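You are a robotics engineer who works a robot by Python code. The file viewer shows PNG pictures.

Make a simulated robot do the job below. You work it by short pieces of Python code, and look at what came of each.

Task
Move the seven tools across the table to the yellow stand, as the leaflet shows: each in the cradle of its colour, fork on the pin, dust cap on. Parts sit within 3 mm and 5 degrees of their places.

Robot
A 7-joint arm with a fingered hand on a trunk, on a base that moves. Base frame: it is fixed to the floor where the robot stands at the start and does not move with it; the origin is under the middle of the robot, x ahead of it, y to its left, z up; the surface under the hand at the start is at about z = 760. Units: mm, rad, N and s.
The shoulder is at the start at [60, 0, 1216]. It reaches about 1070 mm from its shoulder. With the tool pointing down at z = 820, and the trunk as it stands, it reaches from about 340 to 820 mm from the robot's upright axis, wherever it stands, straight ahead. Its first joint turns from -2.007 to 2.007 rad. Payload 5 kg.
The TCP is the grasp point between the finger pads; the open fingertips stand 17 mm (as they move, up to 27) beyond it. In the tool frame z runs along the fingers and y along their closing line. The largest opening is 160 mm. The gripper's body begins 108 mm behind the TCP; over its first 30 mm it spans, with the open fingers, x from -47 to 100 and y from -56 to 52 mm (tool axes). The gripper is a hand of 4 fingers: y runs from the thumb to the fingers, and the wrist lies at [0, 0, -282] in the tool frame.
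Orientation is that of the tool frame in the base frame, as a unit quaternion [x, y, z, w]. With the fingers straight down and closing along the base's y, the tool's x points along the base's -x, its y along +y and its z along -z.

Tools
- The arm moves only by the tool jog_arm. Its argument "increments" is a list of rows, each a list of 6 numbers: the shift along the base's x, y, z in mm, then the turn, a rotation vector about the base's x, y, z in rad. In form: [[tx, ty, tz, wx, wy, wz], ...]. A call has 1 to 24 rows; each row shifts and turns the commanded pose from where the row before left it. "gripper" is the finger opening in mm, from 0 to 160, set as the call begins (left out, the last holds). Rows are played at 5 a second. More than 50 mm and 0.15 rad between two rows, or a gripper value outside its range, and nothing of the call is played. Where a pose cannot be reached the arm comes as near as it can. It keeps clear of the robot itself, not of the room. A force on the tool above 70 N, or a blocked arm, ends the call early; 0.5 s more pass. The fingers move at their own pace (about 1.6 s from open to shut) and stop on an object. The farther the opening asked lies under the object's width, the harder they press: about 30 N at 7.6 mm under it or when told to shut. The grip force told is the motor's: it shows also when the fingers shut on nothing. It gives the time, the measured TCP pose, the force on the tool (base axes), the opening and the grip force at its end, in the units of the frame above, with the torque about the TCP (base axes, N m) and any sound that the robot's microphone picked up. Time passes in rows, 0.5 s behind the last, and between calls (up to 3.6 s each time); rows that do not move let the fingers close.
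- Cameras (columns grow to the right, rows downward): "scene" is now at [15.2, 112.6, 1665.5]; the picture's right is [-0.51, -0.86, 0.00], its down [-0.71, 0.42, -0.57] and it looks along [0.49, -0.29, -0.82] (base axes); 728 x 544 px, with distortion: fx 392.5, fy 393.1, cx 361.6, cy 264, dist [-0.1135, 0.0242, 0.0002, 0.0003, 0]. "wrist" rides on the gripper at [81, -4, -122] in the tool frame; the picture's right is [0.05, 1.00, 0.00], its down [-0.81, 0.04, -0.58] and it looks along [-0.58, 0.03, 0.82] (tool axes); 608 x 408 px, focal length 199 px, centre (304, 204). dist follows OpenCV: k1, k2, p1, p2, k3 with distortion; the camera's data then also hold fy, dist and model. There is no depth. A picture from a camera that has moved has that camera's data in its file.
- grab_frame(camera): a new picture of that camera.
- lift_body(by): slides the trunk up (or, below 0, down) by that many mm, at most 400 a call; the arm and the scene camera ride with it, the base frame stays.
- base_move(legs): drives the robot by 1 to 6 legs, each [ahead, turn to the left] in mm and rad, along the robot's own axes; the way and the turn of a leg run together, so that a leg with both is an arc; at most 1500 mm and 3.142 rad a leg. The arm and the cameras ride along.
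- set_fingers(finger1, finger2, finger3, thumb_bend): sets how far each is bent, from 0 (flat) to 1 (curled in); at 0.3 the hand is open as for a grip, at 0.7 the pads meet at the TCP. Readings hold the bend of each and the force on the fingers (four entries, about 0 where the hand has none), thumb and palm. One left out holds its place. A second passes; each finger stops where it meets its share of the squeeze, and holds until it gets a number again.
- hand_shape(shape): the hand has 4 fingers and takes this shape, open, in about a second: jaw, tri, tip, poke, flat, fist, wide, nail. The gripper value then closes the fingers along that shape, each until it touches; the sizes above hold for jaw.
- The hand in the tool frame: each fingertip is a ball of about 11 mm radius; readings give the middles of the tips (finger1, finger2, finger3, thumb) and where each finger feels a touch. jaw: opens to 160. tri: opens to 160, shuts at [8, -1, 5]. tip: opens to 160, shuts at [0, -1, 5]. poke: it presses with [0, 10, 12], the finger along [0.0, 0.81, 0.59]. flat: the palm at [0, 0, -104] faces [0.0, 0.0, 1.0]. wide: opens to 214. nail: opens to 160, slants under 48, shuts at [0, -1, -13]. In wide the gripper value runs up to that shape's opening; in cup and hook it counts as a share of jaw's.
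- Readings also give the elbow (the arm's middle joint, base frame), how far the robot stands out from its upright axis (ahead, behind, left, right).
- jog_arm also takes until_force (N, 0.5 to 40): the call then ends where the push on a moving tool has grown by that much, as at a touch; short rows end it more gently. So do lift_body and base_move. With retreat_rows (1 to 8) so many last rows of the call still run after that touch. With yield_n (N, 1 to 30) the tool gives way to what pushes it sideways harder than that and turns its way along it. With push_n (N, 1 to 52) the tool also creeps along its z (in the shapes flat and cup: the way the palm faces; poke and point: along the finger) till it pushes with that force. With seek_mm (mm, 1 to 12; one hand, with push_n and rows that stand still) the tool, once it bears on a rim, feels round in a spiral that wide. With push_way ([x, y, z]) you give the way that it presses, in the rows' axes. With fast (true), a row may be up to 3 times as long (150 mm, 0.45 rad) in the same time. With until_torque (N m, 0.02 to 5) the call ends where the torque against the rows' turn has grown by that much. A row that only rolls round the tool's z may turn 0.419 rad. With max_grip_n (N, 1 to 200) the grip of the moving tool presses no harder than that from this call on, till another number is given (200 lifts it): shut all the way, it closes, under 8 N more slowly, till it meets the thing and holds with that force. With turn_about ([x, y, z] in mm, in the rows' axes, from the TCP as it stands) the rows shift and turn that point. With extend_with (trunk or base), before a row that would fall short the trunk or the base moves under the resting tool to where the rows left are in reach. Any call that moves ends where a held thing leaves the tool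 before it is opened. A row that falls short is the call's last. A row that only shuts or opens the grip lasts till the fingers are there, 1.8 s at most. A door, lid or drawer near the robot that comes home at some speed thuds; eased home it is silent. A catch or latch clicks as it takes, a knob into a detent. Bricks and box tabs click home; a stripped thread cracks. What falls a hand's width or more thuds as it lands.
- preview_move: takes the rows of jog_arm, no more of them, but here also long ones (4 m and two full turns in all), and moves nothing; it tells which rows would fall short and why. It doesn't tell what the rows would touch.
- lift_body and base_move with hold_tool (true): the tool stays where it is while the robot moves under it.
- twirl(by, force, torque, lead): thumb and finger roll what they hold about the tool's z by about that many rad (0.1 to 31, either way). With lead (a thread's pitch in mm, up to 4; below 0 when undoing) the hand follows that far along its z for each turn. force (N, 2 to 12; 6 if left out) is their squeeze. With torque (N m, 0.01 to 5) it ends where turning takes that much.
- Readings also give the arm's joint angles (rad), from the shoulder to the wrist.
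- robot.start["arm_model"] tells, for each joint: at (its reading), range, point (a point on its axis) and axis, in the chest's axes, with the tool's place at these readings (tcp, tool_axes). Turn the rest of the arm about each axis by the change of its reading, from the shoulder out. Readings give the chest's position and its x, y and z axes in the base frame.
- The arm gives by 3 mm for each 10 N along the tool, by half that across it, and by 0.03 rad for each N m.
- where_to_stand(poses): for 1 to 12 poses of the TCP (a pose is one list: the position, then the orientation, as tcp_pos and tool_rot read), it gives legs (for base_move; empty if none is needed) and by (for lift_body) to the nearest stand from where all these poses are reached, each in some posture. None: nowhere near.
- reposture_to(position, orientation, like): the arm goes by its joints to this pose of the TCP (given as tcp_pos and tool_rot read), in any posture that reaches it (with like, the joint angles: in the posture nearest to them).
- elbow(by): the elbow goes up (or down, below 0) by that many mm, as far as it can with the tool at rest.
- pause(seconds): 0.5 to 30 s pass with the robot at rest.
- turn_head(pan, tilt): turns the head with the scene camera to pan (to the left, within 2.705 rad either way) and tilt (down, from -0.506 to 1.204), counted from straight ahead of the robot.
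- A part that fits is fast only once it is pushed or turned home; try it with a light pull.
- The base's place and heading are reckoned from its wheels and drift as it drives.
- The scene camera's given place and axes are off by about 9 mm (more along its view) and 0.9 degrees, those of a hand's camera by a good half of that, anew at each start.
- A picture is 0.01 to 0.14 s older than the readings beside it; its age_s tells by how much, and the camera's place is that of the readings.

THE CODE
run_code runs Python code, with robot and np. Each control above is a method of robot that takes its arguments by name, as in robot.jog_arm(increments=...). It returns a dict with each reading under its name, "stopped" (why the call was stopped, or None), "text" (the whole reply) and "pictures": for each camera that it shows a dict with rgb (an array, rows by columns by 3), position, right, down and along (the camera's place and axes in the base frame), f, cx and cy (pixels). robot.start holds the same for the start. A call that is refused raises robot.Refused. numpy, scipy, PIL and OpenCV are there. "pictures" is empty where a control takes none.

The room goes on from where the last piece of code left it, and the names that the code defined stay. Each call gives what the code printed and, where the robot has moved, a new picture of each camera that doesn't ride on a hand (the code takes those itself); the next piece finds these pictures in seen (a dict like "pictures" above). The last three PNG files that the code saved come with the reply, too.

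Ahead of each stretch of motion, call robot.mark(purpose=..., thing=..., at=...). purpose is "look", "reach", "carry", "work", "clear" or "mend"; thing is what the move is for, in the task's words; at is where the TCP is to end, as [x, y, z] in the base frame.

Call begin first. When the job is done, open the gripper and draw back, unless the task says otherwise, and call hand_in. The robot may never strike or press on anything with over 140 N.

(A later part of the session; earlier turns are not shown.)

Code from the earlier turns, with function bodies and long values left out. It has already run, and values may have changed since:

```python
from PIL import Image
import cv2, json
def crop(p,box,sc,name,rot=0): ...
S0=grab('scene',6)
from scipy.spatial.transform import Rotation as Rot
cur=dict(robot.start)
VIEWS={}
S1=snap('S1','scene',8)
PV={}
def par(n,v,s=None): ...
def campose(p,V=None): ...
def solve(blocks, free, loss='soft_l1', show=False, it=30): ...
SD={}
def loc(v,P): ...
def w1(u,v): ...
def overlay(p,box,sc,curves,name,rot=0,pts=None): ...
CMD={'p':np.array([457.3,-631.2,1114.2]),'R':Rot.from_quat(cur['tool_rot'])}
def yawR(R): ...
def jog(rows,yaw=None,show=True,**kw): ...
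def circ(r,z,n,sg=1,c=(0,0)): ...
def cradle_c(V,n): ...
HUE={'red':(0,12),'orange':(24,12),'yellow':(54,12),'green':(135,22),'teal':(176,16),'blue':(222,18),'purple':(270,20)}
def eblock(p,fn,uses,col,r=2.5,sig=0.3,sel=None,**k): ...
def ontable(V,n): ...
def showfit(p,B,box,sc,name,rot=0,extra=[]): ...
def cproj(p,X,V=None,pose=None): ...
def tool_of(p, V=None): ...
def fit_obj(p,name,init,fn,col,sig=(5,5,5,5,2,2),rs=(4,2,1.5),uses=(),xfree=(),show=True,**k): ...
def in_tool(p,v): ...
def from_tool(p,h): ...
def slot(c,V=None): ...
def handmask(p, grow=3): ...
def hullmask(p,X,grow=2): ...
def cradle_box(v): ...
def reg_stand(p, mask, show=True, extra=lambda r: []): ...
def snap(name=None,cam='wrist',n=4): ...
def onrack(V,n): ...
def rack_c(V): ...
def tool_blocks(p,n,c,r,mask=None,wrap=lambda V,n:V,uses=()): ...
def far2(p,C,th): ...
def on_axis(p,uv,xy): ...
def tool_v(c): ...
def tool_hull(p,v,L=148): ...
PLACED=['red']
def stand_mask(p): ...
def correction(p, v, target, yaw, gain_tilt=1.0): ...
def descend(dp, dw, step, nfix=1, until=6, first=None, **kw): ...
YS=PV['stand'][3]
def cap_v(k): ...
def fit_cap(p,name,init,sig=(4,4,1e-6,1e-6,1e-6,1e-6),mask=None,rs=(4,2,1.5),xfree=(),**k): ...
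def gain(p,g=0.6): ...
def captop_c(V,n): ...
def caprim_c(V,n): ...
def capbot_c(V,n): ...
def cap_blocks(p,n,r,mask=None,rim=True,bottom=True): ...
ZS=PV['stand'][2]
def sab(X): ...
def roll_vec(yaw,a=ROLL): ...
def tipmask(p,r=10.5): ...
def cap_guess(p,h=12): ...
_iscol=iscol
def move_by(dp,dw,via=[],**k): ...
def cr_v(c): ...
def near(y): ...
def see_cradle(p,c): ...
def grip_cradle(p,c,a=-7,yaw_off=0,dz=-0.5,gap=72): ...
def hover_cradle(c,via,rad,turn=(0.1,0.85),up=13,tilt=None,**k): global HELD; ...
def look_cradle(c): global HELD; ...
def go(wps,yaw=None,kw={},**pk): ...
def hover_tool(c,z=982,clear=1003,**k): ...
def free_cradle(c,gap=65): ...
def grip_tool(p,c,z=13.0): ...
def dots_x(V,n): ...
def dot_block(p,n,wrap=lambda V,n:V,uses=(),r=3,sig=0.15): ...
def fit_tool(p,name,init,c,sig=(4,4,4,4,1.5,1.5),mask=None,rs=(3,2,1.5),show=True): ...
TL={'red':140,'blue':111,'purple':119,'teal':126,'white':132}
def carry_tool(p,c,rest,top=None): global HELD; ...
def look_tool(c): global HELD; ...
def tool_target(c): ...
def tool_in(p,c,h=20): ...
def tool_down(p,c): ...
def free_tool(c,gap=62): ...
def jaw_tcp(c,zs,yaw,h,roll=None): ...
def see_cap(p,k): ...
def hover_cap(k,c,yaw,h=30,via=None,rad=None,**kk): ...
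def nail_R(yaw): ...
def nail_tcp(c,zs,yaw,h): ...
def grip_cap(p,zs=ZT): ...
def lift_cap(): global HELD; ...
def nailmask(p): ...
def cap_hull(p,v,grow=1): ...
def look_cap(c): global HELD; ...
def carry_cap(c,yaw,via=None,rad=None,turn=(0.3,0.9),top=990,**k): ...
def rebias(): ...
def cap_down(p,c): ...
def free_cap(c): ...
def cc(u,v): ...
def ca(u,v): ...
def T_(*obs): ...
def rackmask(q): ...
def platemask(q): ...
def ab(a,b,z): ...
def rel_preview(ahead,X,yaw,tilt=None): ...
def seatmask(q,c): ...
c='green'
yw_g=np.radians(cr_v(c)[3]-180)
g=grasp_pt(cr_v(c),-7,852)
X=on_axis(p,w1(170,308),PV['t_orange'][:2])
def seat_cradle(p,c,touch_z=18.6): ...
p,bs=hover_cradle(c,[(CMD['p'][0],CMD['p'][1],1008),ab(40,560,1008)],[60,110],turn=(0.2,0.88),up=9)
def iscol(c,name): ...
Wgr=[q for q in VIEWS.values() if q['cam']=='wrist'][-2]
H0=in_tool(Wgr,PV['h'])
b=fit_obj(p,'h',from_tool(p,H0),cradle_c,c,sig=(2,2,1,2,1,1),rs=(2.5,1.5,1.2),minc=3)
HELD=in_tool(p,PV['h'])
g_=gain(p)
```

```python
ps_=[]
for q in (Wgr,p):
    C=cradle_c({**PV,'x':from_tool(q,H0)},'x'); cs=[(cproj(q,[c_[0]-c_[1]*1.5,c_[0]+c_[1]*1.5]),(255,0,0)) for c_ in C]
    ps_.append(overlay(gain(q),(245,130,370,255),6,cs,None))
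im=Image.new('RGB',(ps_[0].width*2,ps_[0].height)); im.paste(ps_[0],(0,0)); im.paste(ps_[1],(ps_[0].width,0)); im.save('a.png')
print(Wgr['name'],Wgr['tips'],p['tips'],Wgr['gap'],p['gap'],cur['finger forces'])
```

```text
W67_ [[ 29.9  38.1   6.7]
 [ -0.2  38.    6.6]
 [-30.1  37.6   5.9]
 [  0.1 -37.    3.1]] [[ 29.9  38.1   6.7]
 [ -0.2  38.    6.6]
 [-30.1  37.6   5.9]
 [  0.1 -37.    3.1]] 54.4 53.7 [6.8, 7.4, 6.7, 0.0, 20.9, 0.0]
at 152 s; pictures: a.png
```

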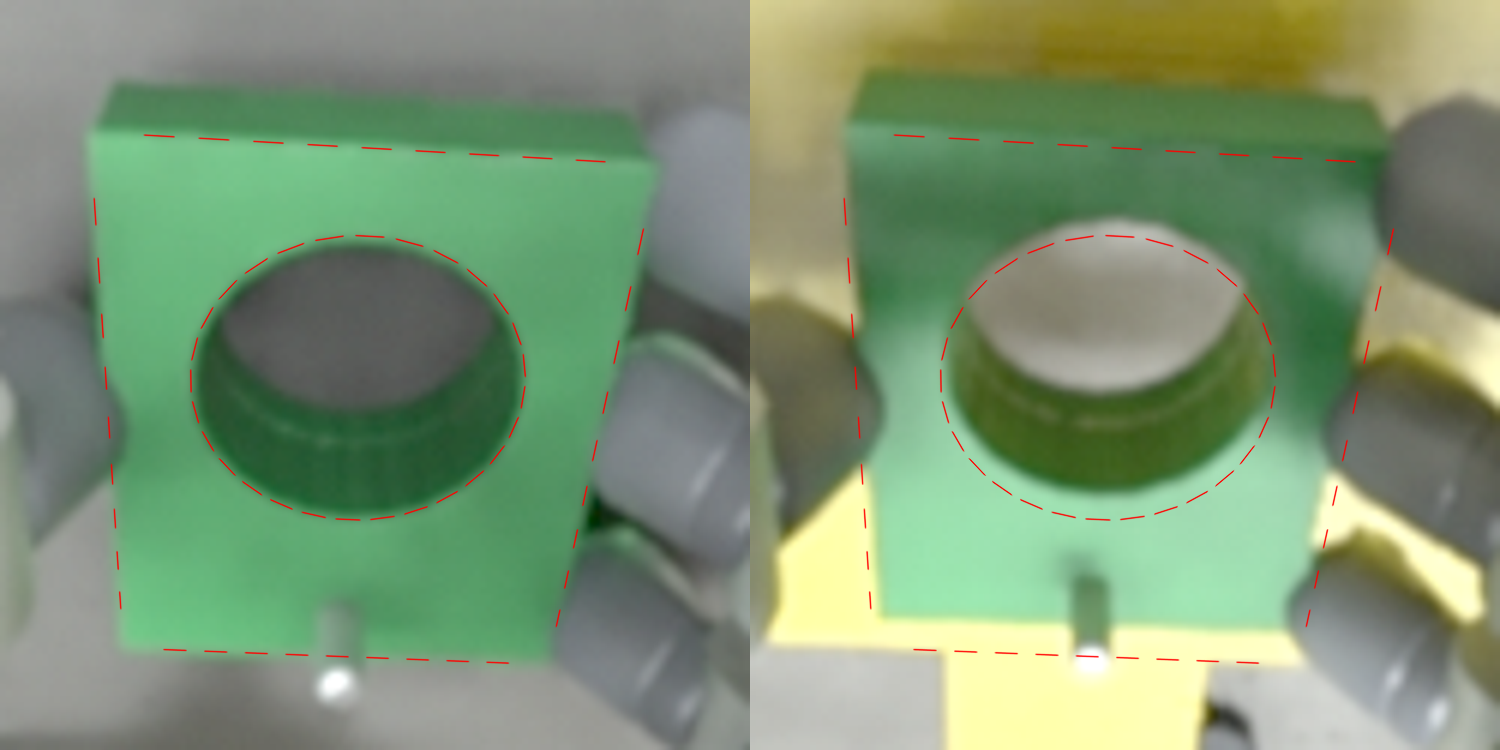

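```python
def look_cradle(c):
    global HELD
    p=snap(); v=from_tool(p,HELD); bs=reg_stand(p,stand_mask(p)|hullmask(p,cradle_box(v)))
    bs.append(fit_obj(p,'h',from_tool(p,HELD),cradle_c,c,minc=3.5,rs=(5,2.5,1.5,1.2))); HELD=in_tool(p,PV['h'])
    print('  held',HELD[0],'plug-slot',loc(PV['h'],[0,0,-22])-slot(c),'yaw',PV['h'][3]-YS)
    return p,bs
def align_cradle(p,c,h=4,gain_=0.9):
    t,R=tool_of(p); bias=0.55*np.array([R[0,0],R[1,0],0])+[0,-0.1,0]
    dp,dw=correction(p,PV['h'],slot(c)+bias+[0,0,25+h],YS,gain_); print('  fix',dp,np.degrees(dw))
    r=jog([[*(dp*k),*(dw*k)] for k in (.35,.45,.2)],show=False)
    return look_cradle(c)
p,bs=align_cradle(p,c)
p,bs=seat_cradle(p,c)
```

```text
fix [-4.05  0.34 -1.63] [-0.82  2.24 -0.12]
view [ 1.13 -1.52  0.16 -0.23 -1.34 -1.41] +- [0.06 0.11 0.1  0.51 0.94 0.45] n 75 rms 0.16
h [ 581.82 -604.63  929.74   -8.61    0.03   -1.34] +- [0.17 0.06 0.29 0.22 0.36 0.26] n 50 rms 0.31
  held [6.15 1.38 1.75] plug-slot [1.63 0.17 6.53] yaw -0.4626389270426703
t: 154.0
tcp_pos: [571.2, -601.8, 928.3]
tool_rot: [0.998, -0.067, -0.019, 0.008]
force: [0.9, 0.4, 1.4]
ft_torque: [-0.05, 0.04, 0.01]
finger_gap: 53.7
grip_force: 21.4
shape: jaw
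bend: [0.56, 0.56, 0.56, 0.57]
finger forces: [6.7, 7.7, 7.2, 0.0, 21.6, 0.1]
fingertips: [[29.9, 38.1, 6.7], [-0.2, 38.0, 6.6], [-30.1, 37.6, 5.9], [0.1, -37.0, 3.1]]
touch: [[30.1, 30.3, 6.3], [0.3, 30.1, 6.1], [-30.5, 29.7, 6.0], [-1.1, -28.1, 4.0]]
joint angles: [0.223, 0.707, -0.278, 1.772, 0.003, 0.834, 0.682]
elbow: [388.5, -395.6, 1483.3]
joints allow a turn about the tool's z of: [3.665, -4.363]
trunk travel left (down, up): [-826.0, 164.0]
robot x, y, heading: [76.3, -257.9, -0.196]
stands out: [664.0, 302.0, 345.0, 345.0]
chest position: [77.4, -257.9, 1216.6]
chest axes: [[0.9809, -0.1946, 0.0], [0.1946, 0.9809, 0.0], [0.0, 0.0, 1.0]]
head pan, tilt: [-0.028, 1.0]
stopped in row 4: the force on the tool changed by as much as was asked; the commanded pose now lies on the row's line, as far along as the tool got
  down [571.2, -601.8, 928.3] [0.9, 0.4, 1.4] [-0.05, 0.04, 0.01] stopped in row 4: the force on the tool changed by as much as was asked; the commanded pose now lies on the row's line, as far along as the tool got
view [ 2.42 -0.53 -0.49  0.23  0.89 -0.69] +- [0.05 0.1  0.1  0.5  0.93 0.43] n 74 rms 0.17
h [ 580.13 -604.81  926.95   -8.11    0.46   -0.18] +- [0.18 0.06 0.3  0.24 0.39 0.28] n 50 rms 0.30
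  held [5.92 1.39 2.2 ] plug-slot [-0.5   0.15  3.73] yaw 0.03257610770217845
  height 25.733374835340328
Traceback (most recent call last):
  File "code72", line 14, in <module>
    p,bs=seat_cradle(p,c)
         ~~~~~~~~~~~^^^^^
  File "code69", line 10, in seat_cradle
    if h>22.5: raise RuntimeError('cradle not in its hole: %.1f'%h)
               ^^^^^^^^^^^^^^^^^^^^^^^^^^^^^^^^^^^^^^^^^^^^^^^^^^^^
RuntimeError: cradle not in its hole: 25.7
at 154 s; pictures: scene, s.png
```

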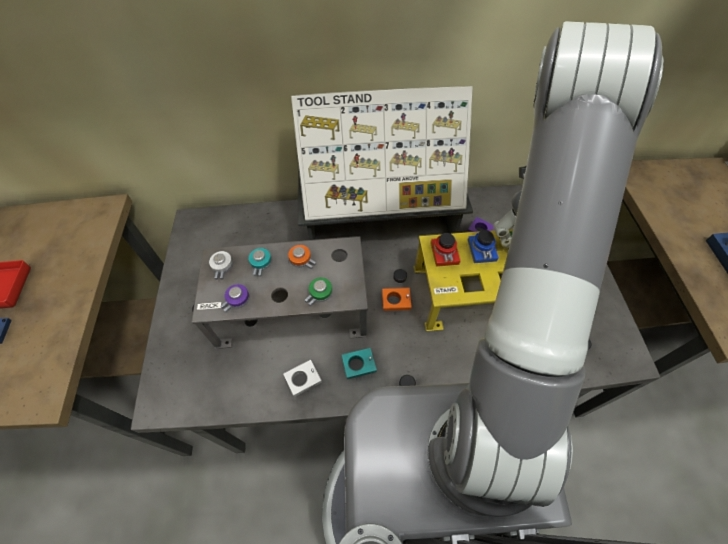

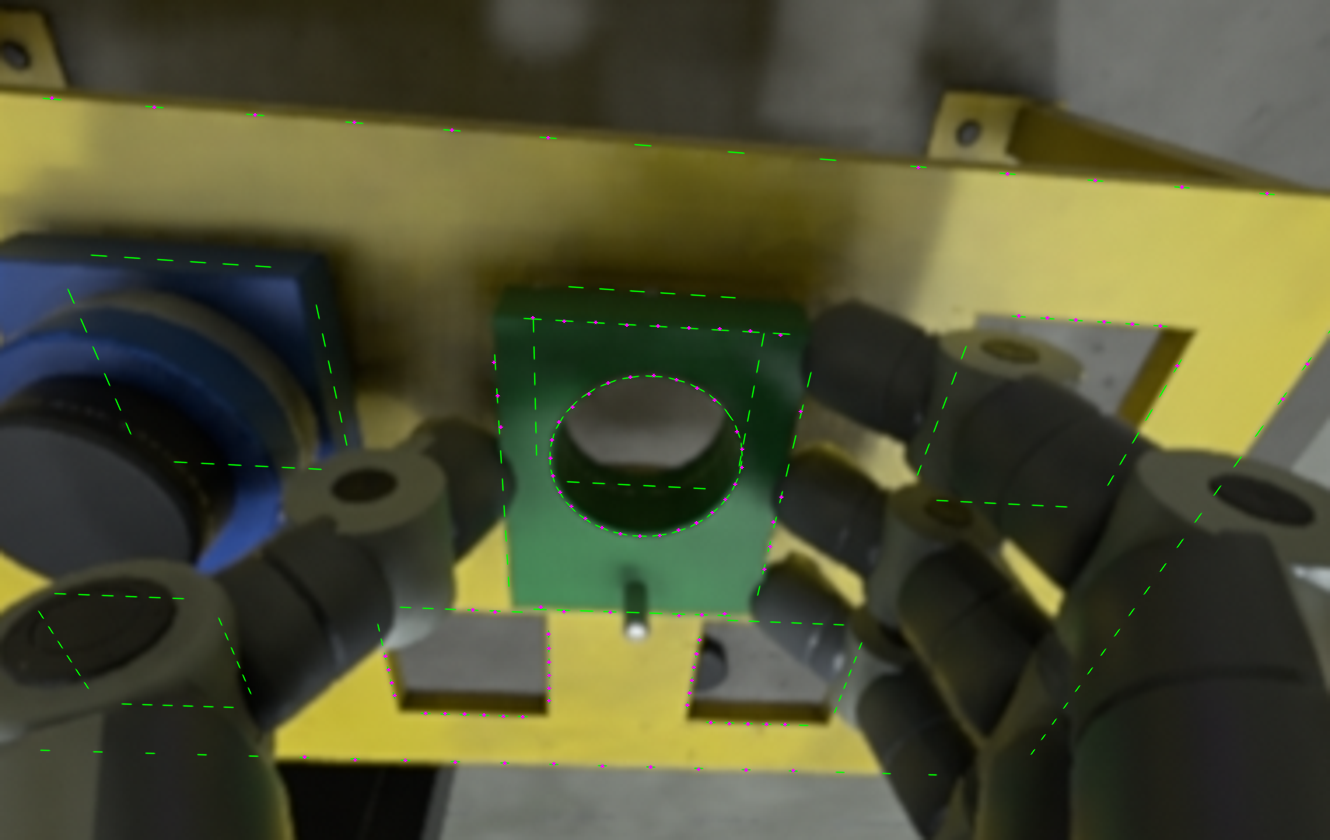

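```python
rebias()
def nudge_in(c,dx,dy,touch_z=18.6):
    robot.mark(purpose='mend',thing=c+' cradle on the rim of its hole',at=list(CMD['p']+[dx,dy,-8]))
    t,R=tool_of(p); dz=min(t[2]-ZS-touch_z,PV['h'][2]-ZS-16.5)+.3; k=(dz-1)/7
    r=jog([[dx,dy,0.3,0,0,0],[0,0,-1,0,0,0],[0,0,-2*k,0,0,0],[0,0,-2.2*k,0,0,0],[0,0,-1.9*k,0,0,0],[0,0,-.9*k,0,0,0]],until_force=6,show=False); print('  down',r['tcp_pos'],r['force'],r['ft_torque'],r['stopped'])
    if r['stopped']: rebias()
    q,bs=look_cradle(c); h=PV['h'][2]-ZS; print('  height',h); showfit(q,bs,(120,60,500,300),3.5,'s.png')
    if h>22.5: raise RuntimeError('cradle not in its hole: %.1f'%h)
    return q,bs
p,bs=nudge_in(c,1.2,-0.35)
```

```text
down [574.6, -603.2, 920.2] [1.4, 0.3, 1.5] [-0.12, -0.09, 0.02] None
view [ 1.05 -0.83 -0.21 -0.88  0.98 -0.85] +- [0.05 0.1  0.09 0.46 0.89 0.46] n 75 rms 0.15
h [ 581.25 -605.25  917.89   -8.01    0.23   -0.49] +- [0.16 0.06 0.27 0.19 0.35 0.25] n 52 rms 0.28
  held [5.8  1.31 2.43] plug-slot [ 0.74 -0.37 -5.32] yaw 0.13016976714238737
  height 16.67549119586738
at 156 s; pictures: scene, s.png
```

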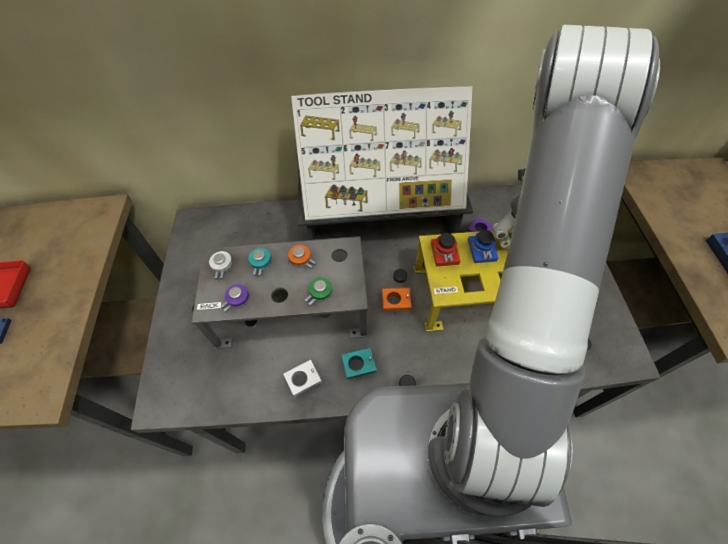

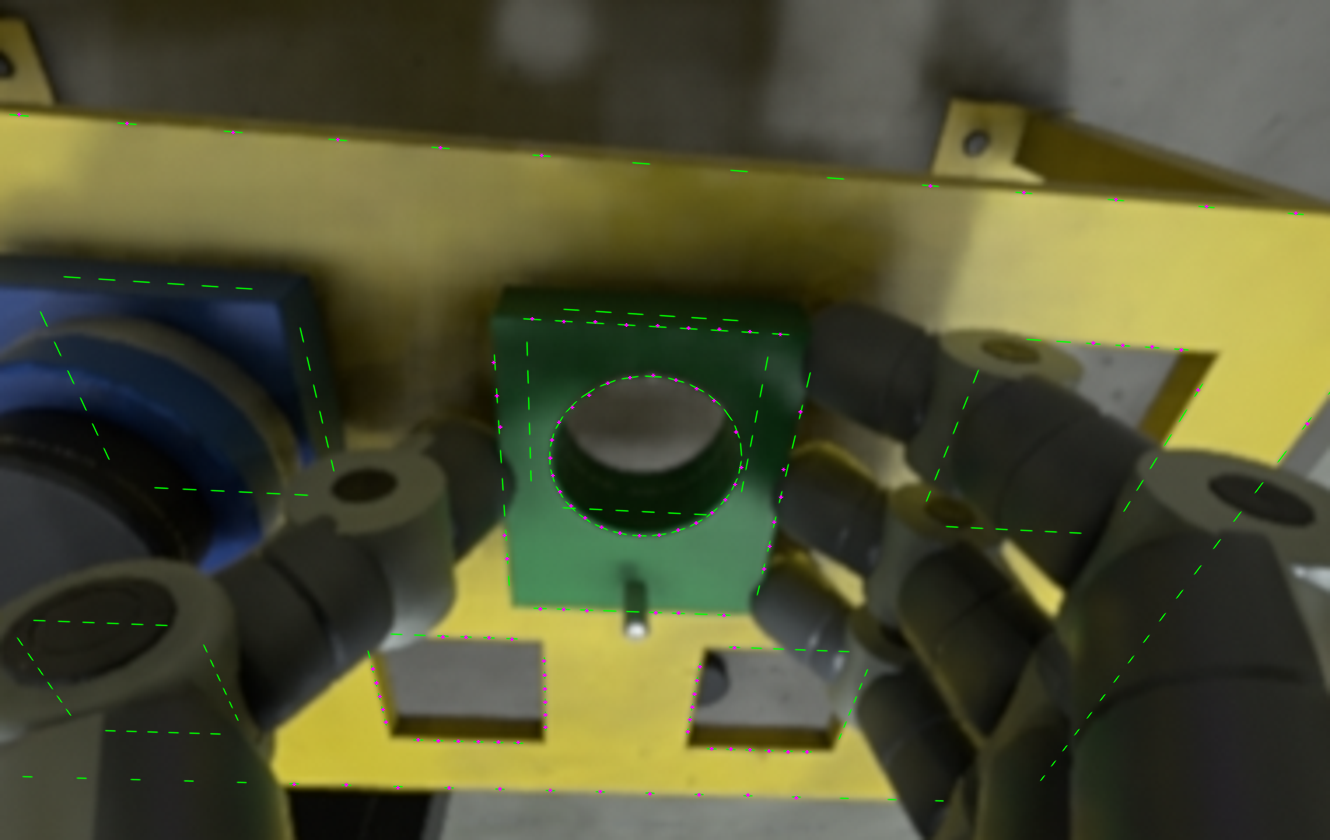

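```python
def free_cradle(c,gap=63):
    robot.mark(purpose='clear',thing=c+' cradle',at=list(CMD['p']+[0,0,40]))
    r=jog([[0]*6,[0,0,1,0,0,0]],gripper=gap)
    p=snap(); v=[*(slot(c)+[0,0,16.3]),YS,0,0]; bs=reg_stand(p,stand_mask(p)|hullmask(p,cradle_box(v)))
    bs.append(fit_obj(p,'k_'+c,v,cradle_c,c,sig=(3,3,3,3,.3,.3),mask=tipmask(p,9),minc=3.5)); print('  seated',PV['k_'+c][:3]-slot(c),PV['k_'+c][3]-YS)
    if c not in PLACED: PLACED.append(c)
    assert abs(PV['k_'+c][2]-ZS-16.3)<1.3
    t,R=tool_of(p); PV['k_'+c][:2]-=0.55*R[:2,0]+[0.55*np.cos(np.radians(YS)),0.55*np.sin(np.radians(YS))]; PV['k_'+c][2]=ZS+16.25   # as it will be seen from the front
    return p,bs
p,bs=free_cradle(c); showfit(p,bs,(120,60,500,300),3,'a.png')
p,bs=hover_tool(c,kw=dict(gripper=66)); showfit(p,bs,(120,60,500,300),3,'b.png')
ims=[]
for q in [v_ for v_ in VIEWS.values() if v_['cam']=='wrist']+[S0,S1]:
    if q['cam']=='wrist' and (q['tcp'][2]>1120 or q is p): continue
    X=np.array([*PV['t_green'][:2],800.]); 
    if ((X-campose(q)[0])@campose(q)[1])[2]<50: continue
    u_,w_=cproj(q,X); H_,W_=q['rgb'].shape[:2]
    if 25<u_<W_-25 and 25<w_<H_-25 and not rackmask(q)[int(w_),int(u_)] and not(q['cam']=='wrist' and handmask(q,0)[int(w_),int(u_)]):
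        cs=[(cproj(q,circ(15,z,24,1,PV['t_green'][:2])[:,0]),col) for z,col in((790,(255,0,0)),(810,(0,255,0)))]
        ims.append(overlay(gain(q),(int(u_)-35,int(w_)-35,int(u_)+35,int(w_)+35),5,cs,None)); print(q['name'],end=' ')
im=Image.new('RGB',(350*4,350*2))
for i,a in enumerate(ims[:8]): im.paste(a,(350*(i%4),350*(i//4)))
im.save('c.png')
```

```text
t 156.9 tcp [573.3, -602.0, 919.9] yaw 172.4 F [0.0, -0.3, 0.3] T [-0.03, -0.03, 0.02] gap 62.5 grip 0.0 stop None
   cmd [ 572.1  -602.15  920.87] -187.8 meas-cmd [ 1.2   0.15 -0.97] [ 1.12 -1.99  4.27] q [0.227, 0.723, -0.272, 1.77, 0.014, 0.819, 0.682]
view [ 2.14 -0.74 -0.46  0.66  1.34 -1.98] +- [0.06 0.09 0.09 0.46 0.89 0.46] n 76 rms 0.15
k_green [ 581.01 -604.95  917.95   -7.72   -0.04   -0.4 ] +- [0.12 0.05 0.2  0.15 0.23 0.17] n 58 rms 0.23
  seated [ 0.31 -0.16 16.73] 0.4216327579683776
t 162.0 tcp [555.6, -105.3, 983.1] yaw -55.8 F [-0.3, -0.1, 0.5] T [-0.02, 0.0, -0.01] gap 65.5 grip 0.0 stop None
   cmd [ 554.15 -104.64  982.  ] -55.6 meas-cmd [ 1.45 -0.66  1.1 ] [-0.84  2.7  -2.97] q [-0.307, 0.415, 0.297, 2.112, -0.391, 0.745, -0.248]
h [ 553.96 -102.62  923.35  -55.55   -0.01    0.01] +- [0.1  0.13 0.3  0.11 0.05 0.05] n 82 rms 0.34 dots [6]
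  vs map [-1.84  0.89 -1.59  0.07]
W1 W18_ W29_ W31_ W33_ W35_ W36_ W37_ W38_ W39_ W40_ W49_ S0 S1
at 162 s; pictures: scene, a.png, b.png, c.png
```

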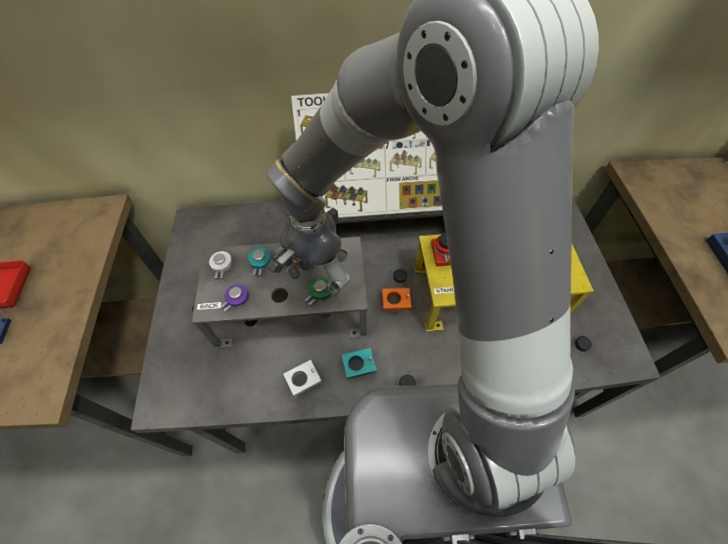

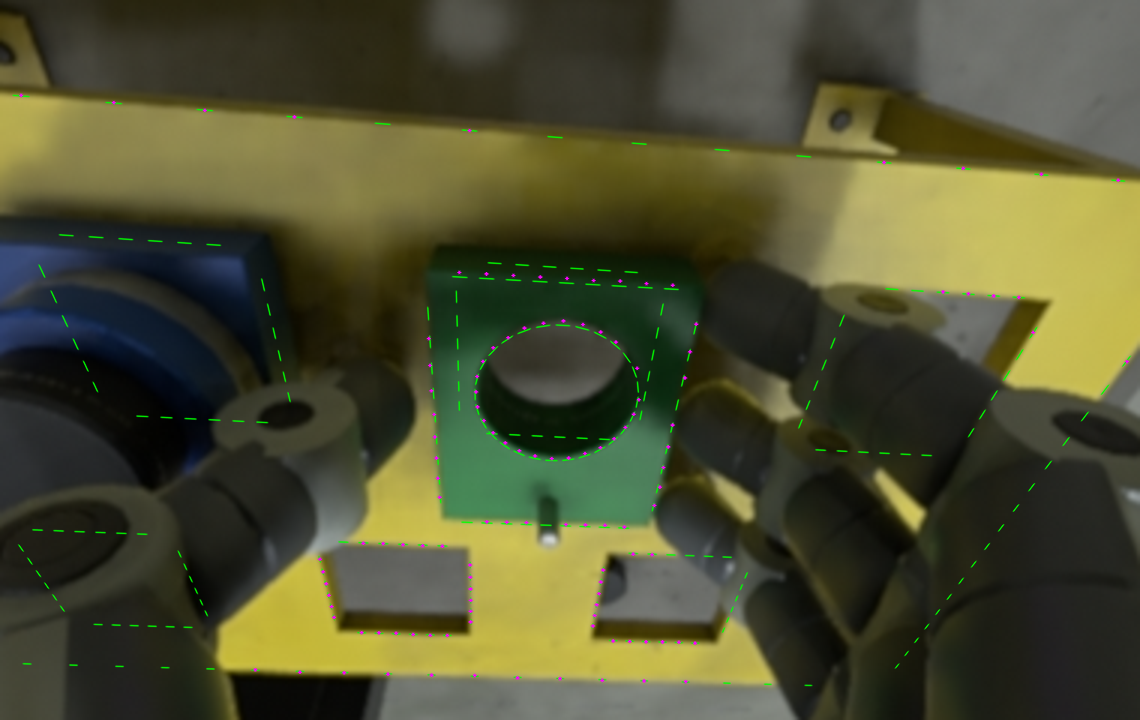

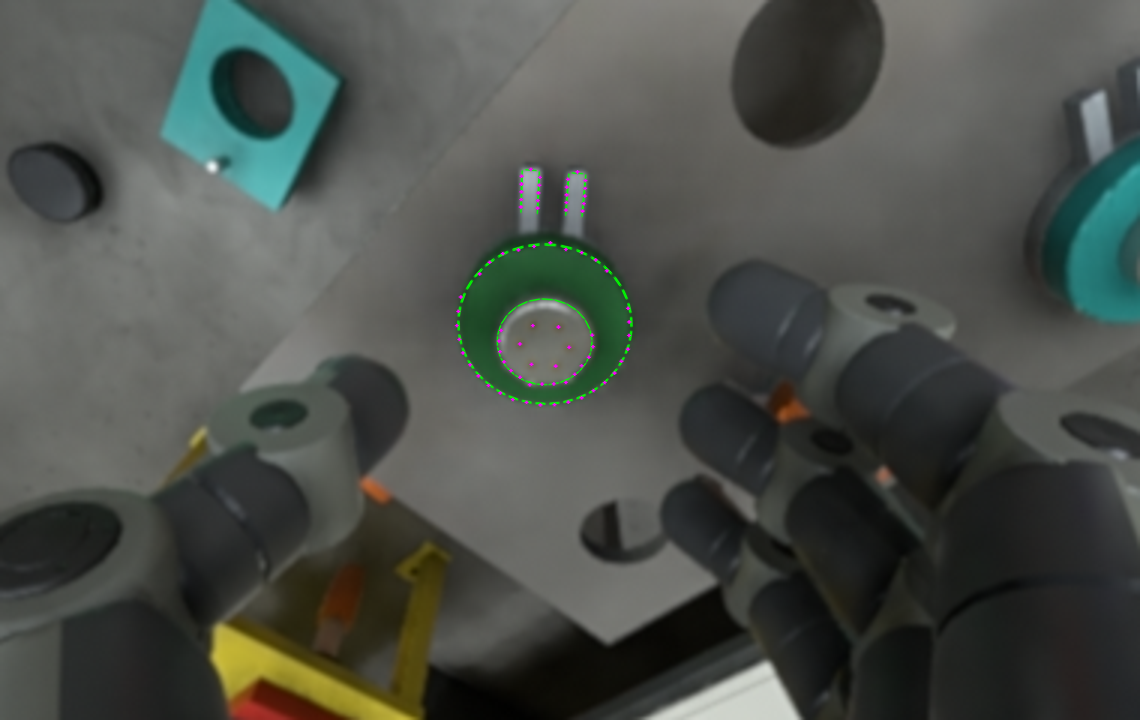

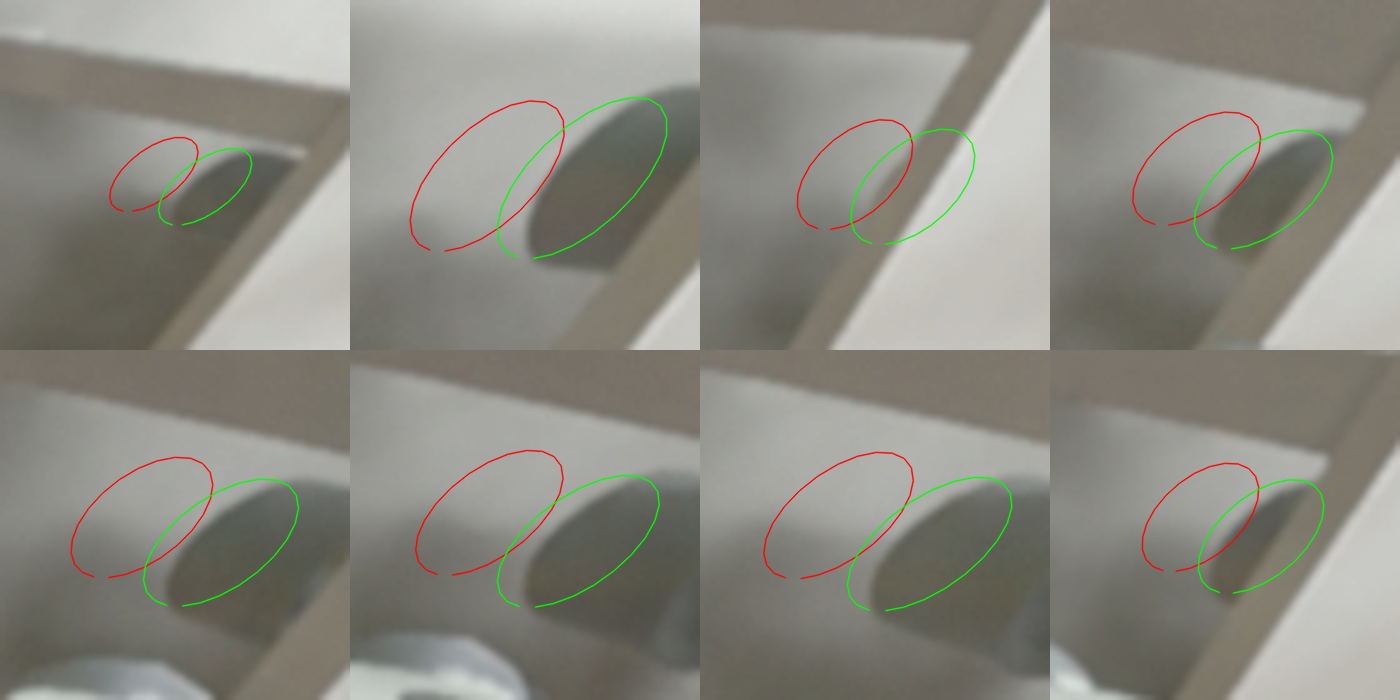

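```python
TL['green']=102
def take_tool(p,c):
    global HELD
    z0=PV['h'][2]
    p,HELD,bs,d=grip_tool(p,c); showfit(p,bs,(220,110,400,250),5,'g.png')
    assert cur['touch'][1] and cur['touch'][3] and cur['finger forces'][4]>12 and 9<HELD[0][2]<15.5
    rest=np.array([PV['h'][0]+d[0],PV['h'][1]+d[1],z0])
    return carry_tool(p,c,rest)
p,bs=take_tool(p,c)
```

```text
t 163.3 tcp [551.9, -107.2, 936.7] yaw -55.5 F [0.5, -0.3, -0.3] T [0.01, 0.02, -0.04] gap 65.5 grip 0.0 stop None
   cmd [ 549.75 -105.35  937.52] -55.6 meas-cmd [ 2.15 -1.85 -0.82] [2.7  0.84 0.27] q [-0.337, 0.501, 0.264, 2.135, -0.405, 0.62, -0.173]
t 164.6 tcp [551.4, -107.5, 938.0] yaw -55.5 F [0.7, 0.3, -0.3] T [0.05, -0.06, 0.01] gap 40.6 grip 30.0 stop None
   cmd [ 549.75 -105.35  937.52] -55.6 meas-cmd [ 1.65 -2.15  0.48] [ 3.54 -1.86  0.27] q [-0.335, 0.497, 0.264, 2.14, -0.403, 0.616, -0.173]
  touch [[22.9, 19.9, 3.6], [1.0, 32.5, 7.5], [-22.0, 16.3, 2.6], [1.9, -20.3, 2.8]] [5.4, 15.6, 2.1, 0.0, 22.8, 0.0] [0.15, 0.0, 0.23]
h [ 554.41 -100.37  925.45  -54.64   -1.03    0.94] +- [0.16 0.15 0.22 0.19 0.24 0.35] n 65 rms 0.32 dots [6]
  held [ 0.8   6.14 12.32] moved [0.45 2.26 2.1 ]
t 166.9 tcp [551.6, -106.6, 1041.4] yaw -55.7 F [0.0, 0.8, -1.0] T [-0.01, 0.05, 0.01] gap 32.0 grip 0.0 stop stopped in row 10: the held thing left the tool; the commanded pose is now the measured one
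t: 166.9
tcp_pos: [551.6, -106.6, 1041.4]
tool_rot: [0.467, 0.884, 0.009, 0.006]
force: [0.0, 0.8, -1.0]
ft_torque: [-0.01, 0.05, 0.01]
finger_gap: 32.0
grip_force: 0.0
shape: jaw
bend: [0.62, 0.62, 0.62, 0.62]
finger forces: [0.1, 0.0, 0.1, 0.0, 0.1, 0.0]
fingertips: [[30.3, 25.6, 5.7], [-0.4, 25.5, 6.6], [-30.0, 27.0, 6.5], [-0.1, -29.9, 4.3]]
joint angles: [-0.265, 0.276, 0.337, 2.115, -0.358, 0.871, -0.339]
elbow: [274.1, -244.8, 1576.7]
joints allow a turn about the tool's z of: [5.585, -3.142]
trunk travel left (down, up): [-826.0, 164.0]
robot x, y, heading: [76.4, -257.9, -0.196]
stands out: [518.0, 302.0, 345.0, 345.0]
chest position: [77.3, -257.8, 1217.2]
chest axes: [[0.9809, -0.1946, -0.0008], [0.1946, 0.9809, -0.0006], [0.0009, 0.0005, 1.0]]
head pan, tilt: [-0.028, 1.0]
stopped in row 10: the held thing left the tool; the commanded pose is now the measured one
   cmd [ 579.77 -612.07 1058.92] -8.6 meas-cmd [-28.17 505.47 -17.52] [   0.06   -5.17 -821.37] q [-0.265, 0.276, 0.337, 2.115, -0.358, 0.871, -0.339]
Traceback (most recent call last):
  File "code75", line 10, in <module>
    p,bs=take_tool(p,c)
         ~~~~~~~~~^^^^^
  File "code75", line 9, in take_tool
    return carry_tool(p,c,rest)
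  File "code54", line 24, in carry_tool
    if r['stopped']: resync(r); raise RuntimeError(r['stopped'])
                                ^^^^^^^^^^^^^^^^^^^^^^^^^^^^^^^^
RuntimeError: stopped in row 10: the held thing left the tool; the commanded pose is now the measured one
at 167 s; pictures: scene, g.png
```

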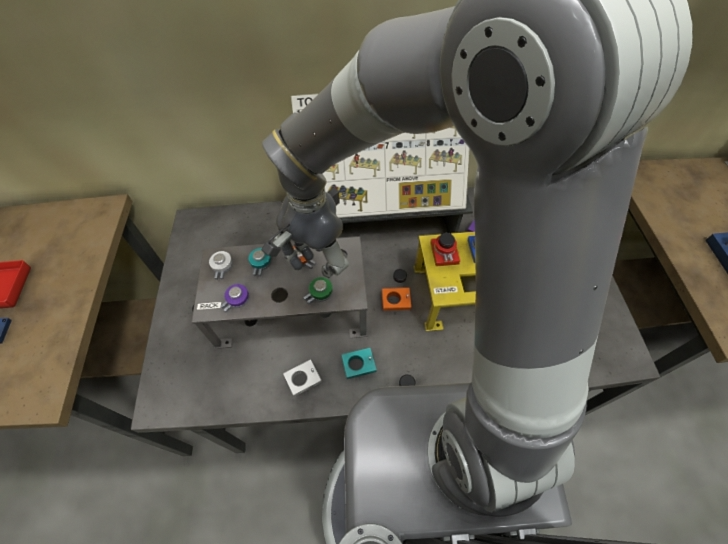

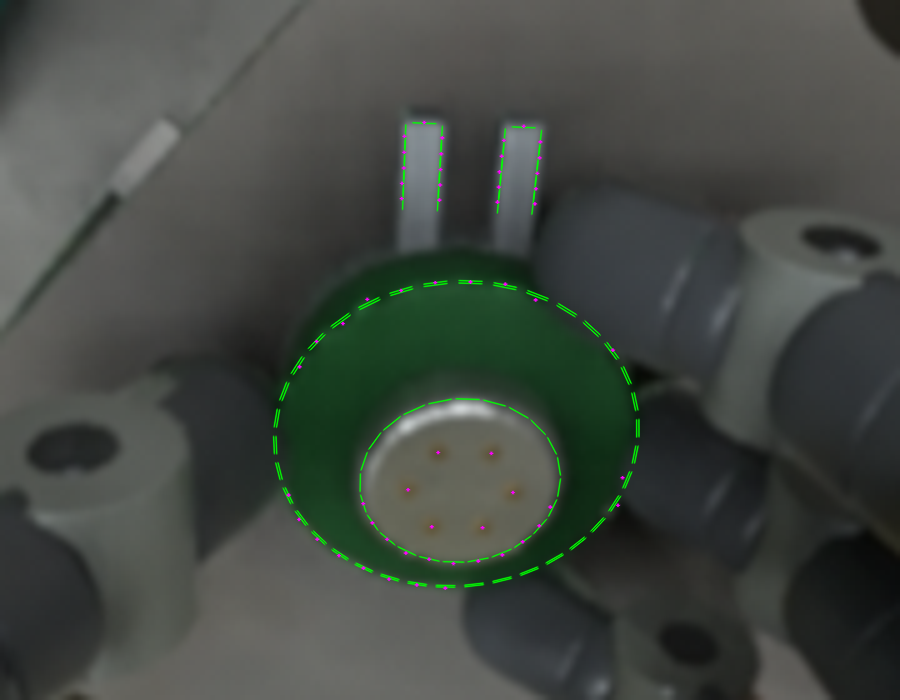

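```python
def fullsync():
    CMD['p']=np.array(cur['tcp_pos'],float); CMD['R']=Rot.from_quat(cur['tool_rot']); CMD['yaw']=yawR(CMD['R'])
fullsync()
Wh=[q for q in VIEWS.values() if q['cam']=='wrist'][-2]
p=snap(n=6); ps=snap(cam='scene',n=6)
par('hole',[569.2,-10.7,19.5]); par('hole2',[643.8,-163.5,19.5])
def hole_c(V,n): h=V[n]; return circ(h[2],V['rack'][2],36,-1,h[:2])
def rack_blocks(q,r,present,holes=(('hole','hole2'))):
    m=handmask(q,1); out=[]
    for c_ in present: out+=tool_blocks(q,'t_'+c_,c_,r,m,onrack)+(dot_block(q,'t_'+c_,onrack) if r<2.5 else [])
    return out
for q in (Wh,p):
    par('n_'+q['name'],np.zeros(6),(2,2,1.5,2.5,2.5,2.5))
    for r in (4,2,1.5):
        bs=rack_blocks(q,r,['teal','orange','white','purple']+(['green'] if q is Wh else []))+[eblock(q,rack_c,[],'any',min(r,3),mask=handmask(q,1),minc=5,sig=.6),eblock(q,lambda V:cradle_c(ontable(V,'c_teal'),'c_teal'),[],'teal',r,mask=rackmask(q)|handmask(q,1))]
        solve(bs,['n_'+q['name']],it=6)
    print(q['name'],PV['n_'+q['name']],SD['n_'+q['name']])
for r in (4,2,1.5):
    HB=[eblock(q,lambda V,n=n:hole_c(V,n),[n],'any',r,mask=handmask(q,1),minc=4) for q in (Wh,p) for n in ('hole','hole2')]; HB=[b for b in HB if len(b[0].uv)>3]; solve(HB,['hole','hole2'],it=5)
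print('holes',PV['hole'],PV['hole2'],'tools were at',PV['t_red'][:2],PV['t_blue'][:2],sab(PV['hole']),sab(PV['hole2']),sab(PV['t_green']))
b2=fit_tool(p,'h',tool_v('green'),'green',sig=(4,4,2,10,2,2),mask=tipmask(p),rs=(5,3,2,1.5)); print(PV['h'][:4]-tool_v('green')[:4])
showfit(p,bs+HB+b2,(100,20,540,270),3.2,'a.png')
ims=[]
for nm in ('W18_','W35_','W3'):
    q=VIEWS[nm]; u_,w_=cproj(q,np.array([*PV['t_green'][:2],835.]))
    cs=[(cproj(q,circ(15.5,z,24,1,PV['t_green'][:2])[:,0]),col) for z,col in((817,(255,0,0)),(837,(0,255,0)))]
    ims.append(overlay(gain(q),(int(u_)-40,int(w_)-40,int(u_)+40,int(w_)+40),6,cs,None))
im=Image.new('RGB',(480*3,480))
for i,a in enumerate(ims): im.paste(a,(480*i,0))
im.save('b.png'); crop(gain(S0),(295,225,355,285),12,'c.png')
```

```text
W73_ [ 2.07 -1.11  0.89 -0.04  1.28 -0.12] [0.06 0.07 0.06 0.68 0.45 0.39]
W75_ [ 1.74 -1.23  0.26 -0.43  0.55 -0.19] [0.22 0.14 0.09 0.76 0.94 0.52]
holes [569.03 -10.63  19.37] [ 643.83 -163.14   19.4 ] tools were at [569.16 -10.67] [ 643.99 -163.54] [ -47.77  539.49 -881.85] [  47.88  399.12 -881.82] [-47.72 445.67  20.78]
h [ 555.86 -104.21  925.07  -63.98   -0.46   -0.14] +- [0.2  0.22 0.53 0.26 0.41 0.44] n 79 rms 0.26 dots [6]
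[ 0.06 -0.7   0.13 -8.36]
at 167 s; pictures: a.png, b.png, c.png
```

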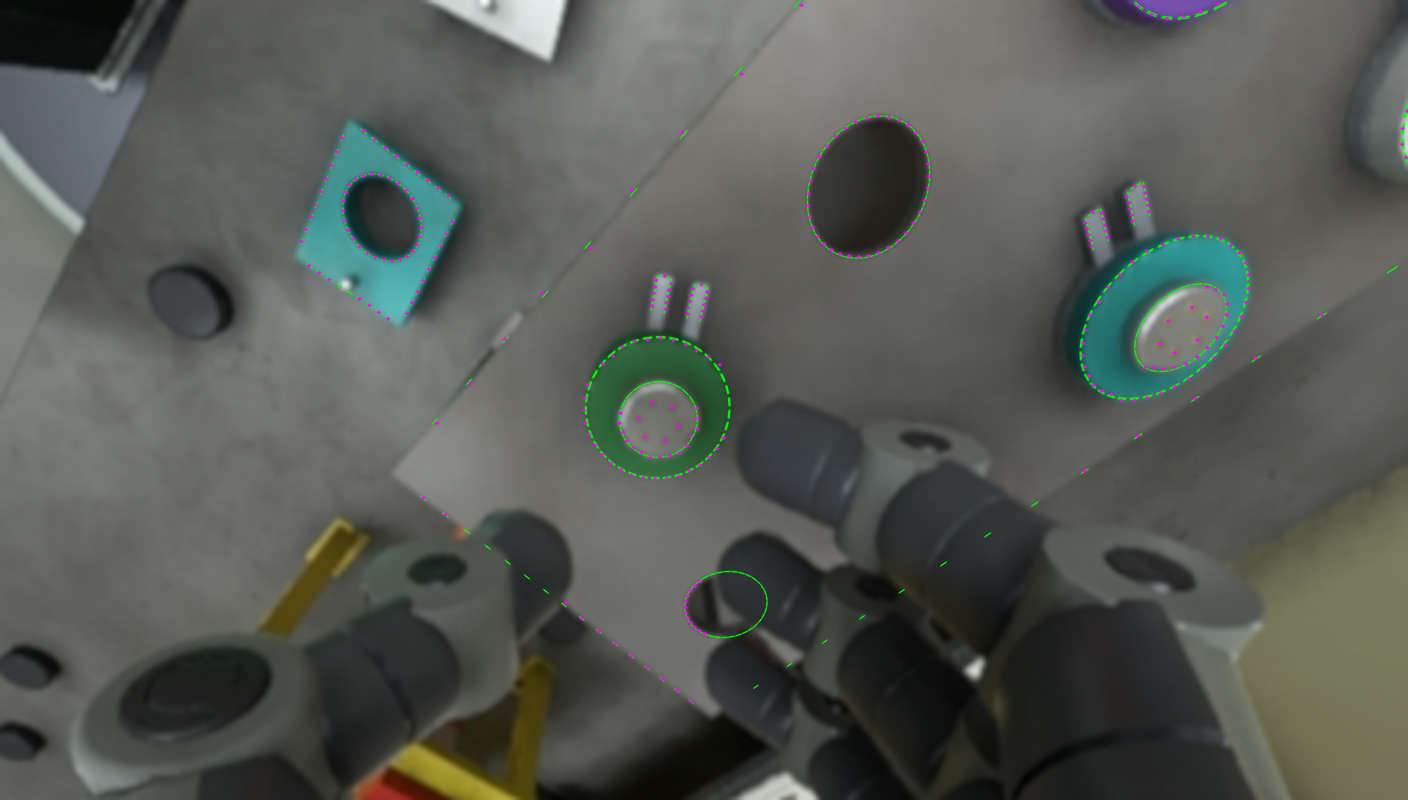

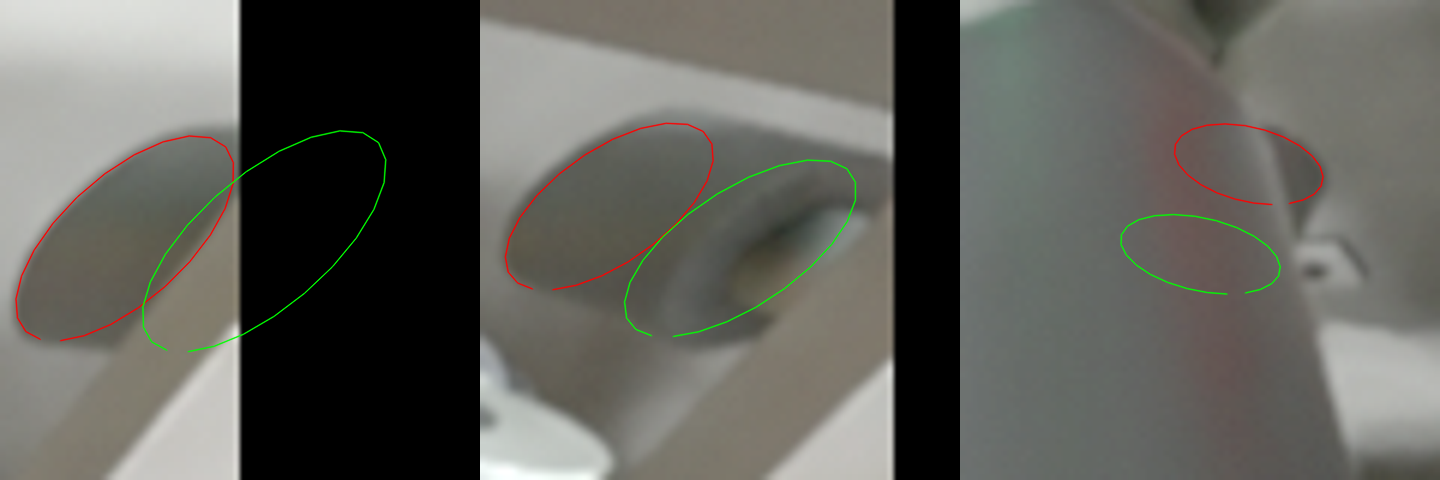

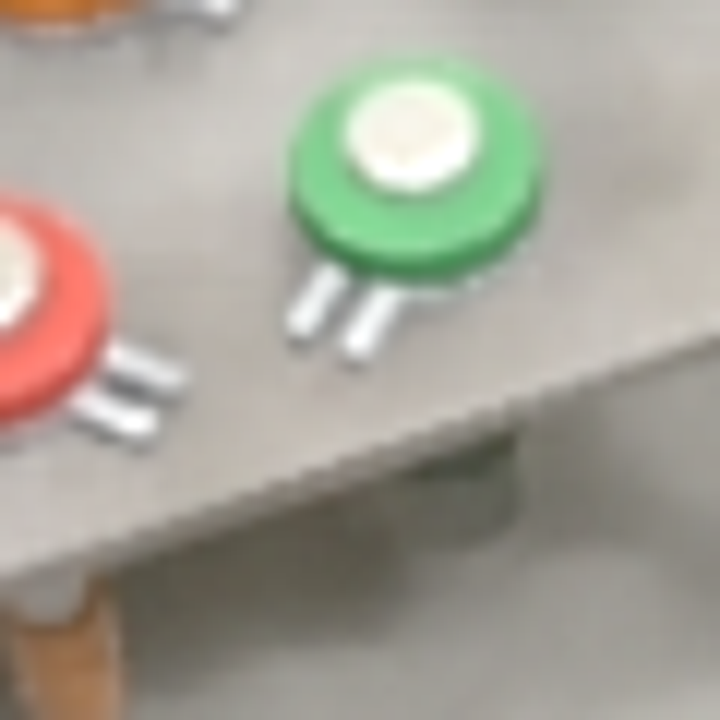

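```python
import inspect
print({k:v for k,v in PV.items() if k.startswith(('t_','hole','rack','zt','td'))})
p=snap(); crop(p,(150,40,460,280),4,'w.png')
```

```text
{'td': array([25.62, 11.82, 13.36, 20.36,  4.02,  8.66, 41.61, 25.29]), 'zt': array([924.93]), 't_blue': array([ 643.99, -163.54,  922.  ,   13.39,    0.  ,    0.  ]), 't_green': array([ 555.8 , -103.51,  922.  ,  -55.62,    0.  ,    0.  ]), 't_orange': array([656.73, -70.66, 922.  ,  42.54,   0.  ,   0.  ]), 't_purple': array([582.37,  82.35, 922.  , -56.86,   0.  ,   0.  ]), 't_red': array([569.16, -10.67, 922.  ,  33.81,   0.  ,   0.  ]), 't_teal': array([670.08,  22.14, 922.  , -17.74,   0.  ,   0.  ]), 't_white': array([683.44, 114.87, 922.  , -12.59,   0.  ,   0.  ]), 'rack': array([616.05, -17.6 , 917.49,  -8.16]), 'rackd': array([ 99.64, 194.04]), 'hole': array([569.03, -10.63,  19.37]), 'hole2': array([ 643.83, -163.14,   19.4 ])}
at 167 s; pictures: w.png
```

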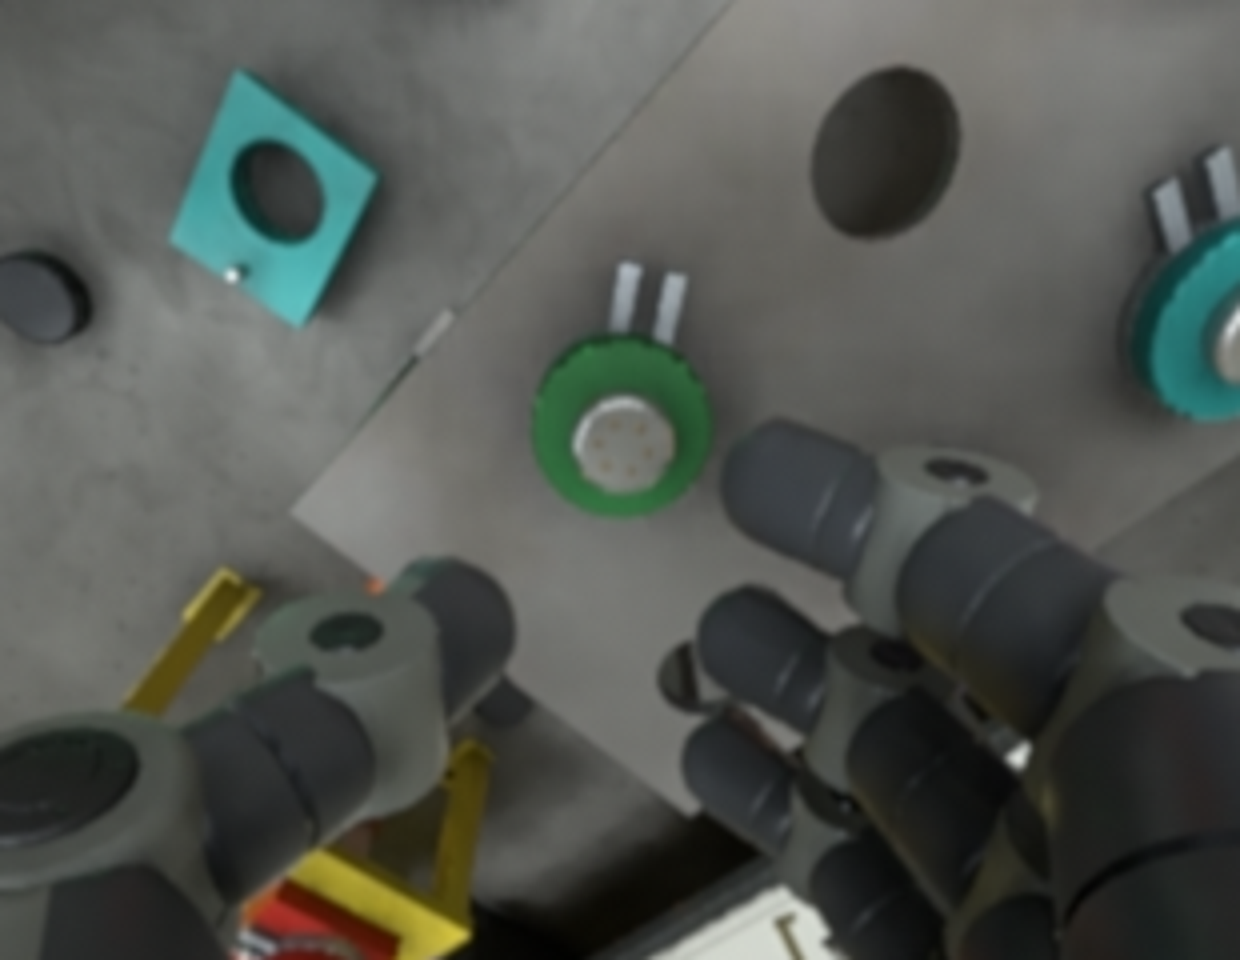

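```python
INRACK=['green','teal','orange','white','purple']
bh=np.array([np.sin(np.radians(8.16)),np.cos(np.radians(8.16))])
par('hole3',[*(PV['hole'][:2]-94*bh),19.4],(1e-6,)*3)
HOLES={'red':'hole','blue':'hole2','green':'hole3'}
EMPTY=['red','blue']
def toolsmask(p,cs,grow=2):
    m=np.zeros(p['rgb'].shape[:2],bool)
    for c_ in cs:
        v=tool_v(c_); m|=hullmask(p,loc(v,np.concatenate([circ(27,13,12)[:,0],circ(27,-8,12)[:,0],circ(14,21,8)[:,0],[[-43,10,0],[-43,-10,0]]])),grow)
    return m
def reg_rack(p,skip,mask=None,show=True,sig=(2.5,2.5,1.5,2.5,2.5,2.5),init=None):
    n='n_'+p['name']; par(n,np.zeros(6) if init is None else init,sig); pres=[c_ for c_ in INRACK if c_!=skip]
    hm=handmask(p,2) if mask is None else handmask(p,2)|mask
    for r in (4,2,1.5):
        m=hm|toolsmask(p,INRACK)
        bs=[eblock(p,rack_c,[],'any',r,mask=m,minc=6,sig=.5)]
        for c_ in EMPTY:
            f=lambda V,c_=c_:hole_c(V,HOLES[c_]); bs.append(eblock(p,f,[],'any',r,mask=m,minc=6,sel=~far2(p,f(PV),0.0) if False else None,sig=.4))
        for c_ in pres: bs+=tool_blocks(p,'t_'+c_,c_,r,hm,onrack)+(dot_block(p,'t_'+c_,onrack) if r<2.5 else [])
        bs=[b for b in bs if len(b[0].uv)>1]; solve(bs,[n],it=6)
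    res=np.concatenate([f(PV)*f.sig for f,u in bs])
    if show: print('view',PV[n],'+-',SD[n],'n',len(res),'rms %.2f'%np.sqrt(np.mean(res**2)))
    return bs
PV['t_green'][:4]=[555.86,-104.21,922,-63.98]
bs=reg_rack(p,'green'); bs+=fit_tool(p,'h',tool_v('green'),'green',sig=(4,4,1,3,.05,.05),mask=tipmask(p),rs=(4,2,1.5))
print(PV['hole3']); showfit(p,bs,(150,0,608,280),3,'w.png')
```

```text
view [ 1.96 -1.28  0.69 -0.17  3.79 -0.4 ] +- [0.2  0.12 0.21 0.72 1.41 0.48] n 215 rms 0.36
h [ 555.78 -104.19  925.34  -63.86   -0.     -0.  ] +- [0.13 0.14 0.47 0.15 0.05 0.05] n 81 rms 0.26 dots [6]
[ 555.69 -103.67   19.4 ]
at 167 s; pictures: w.png
```

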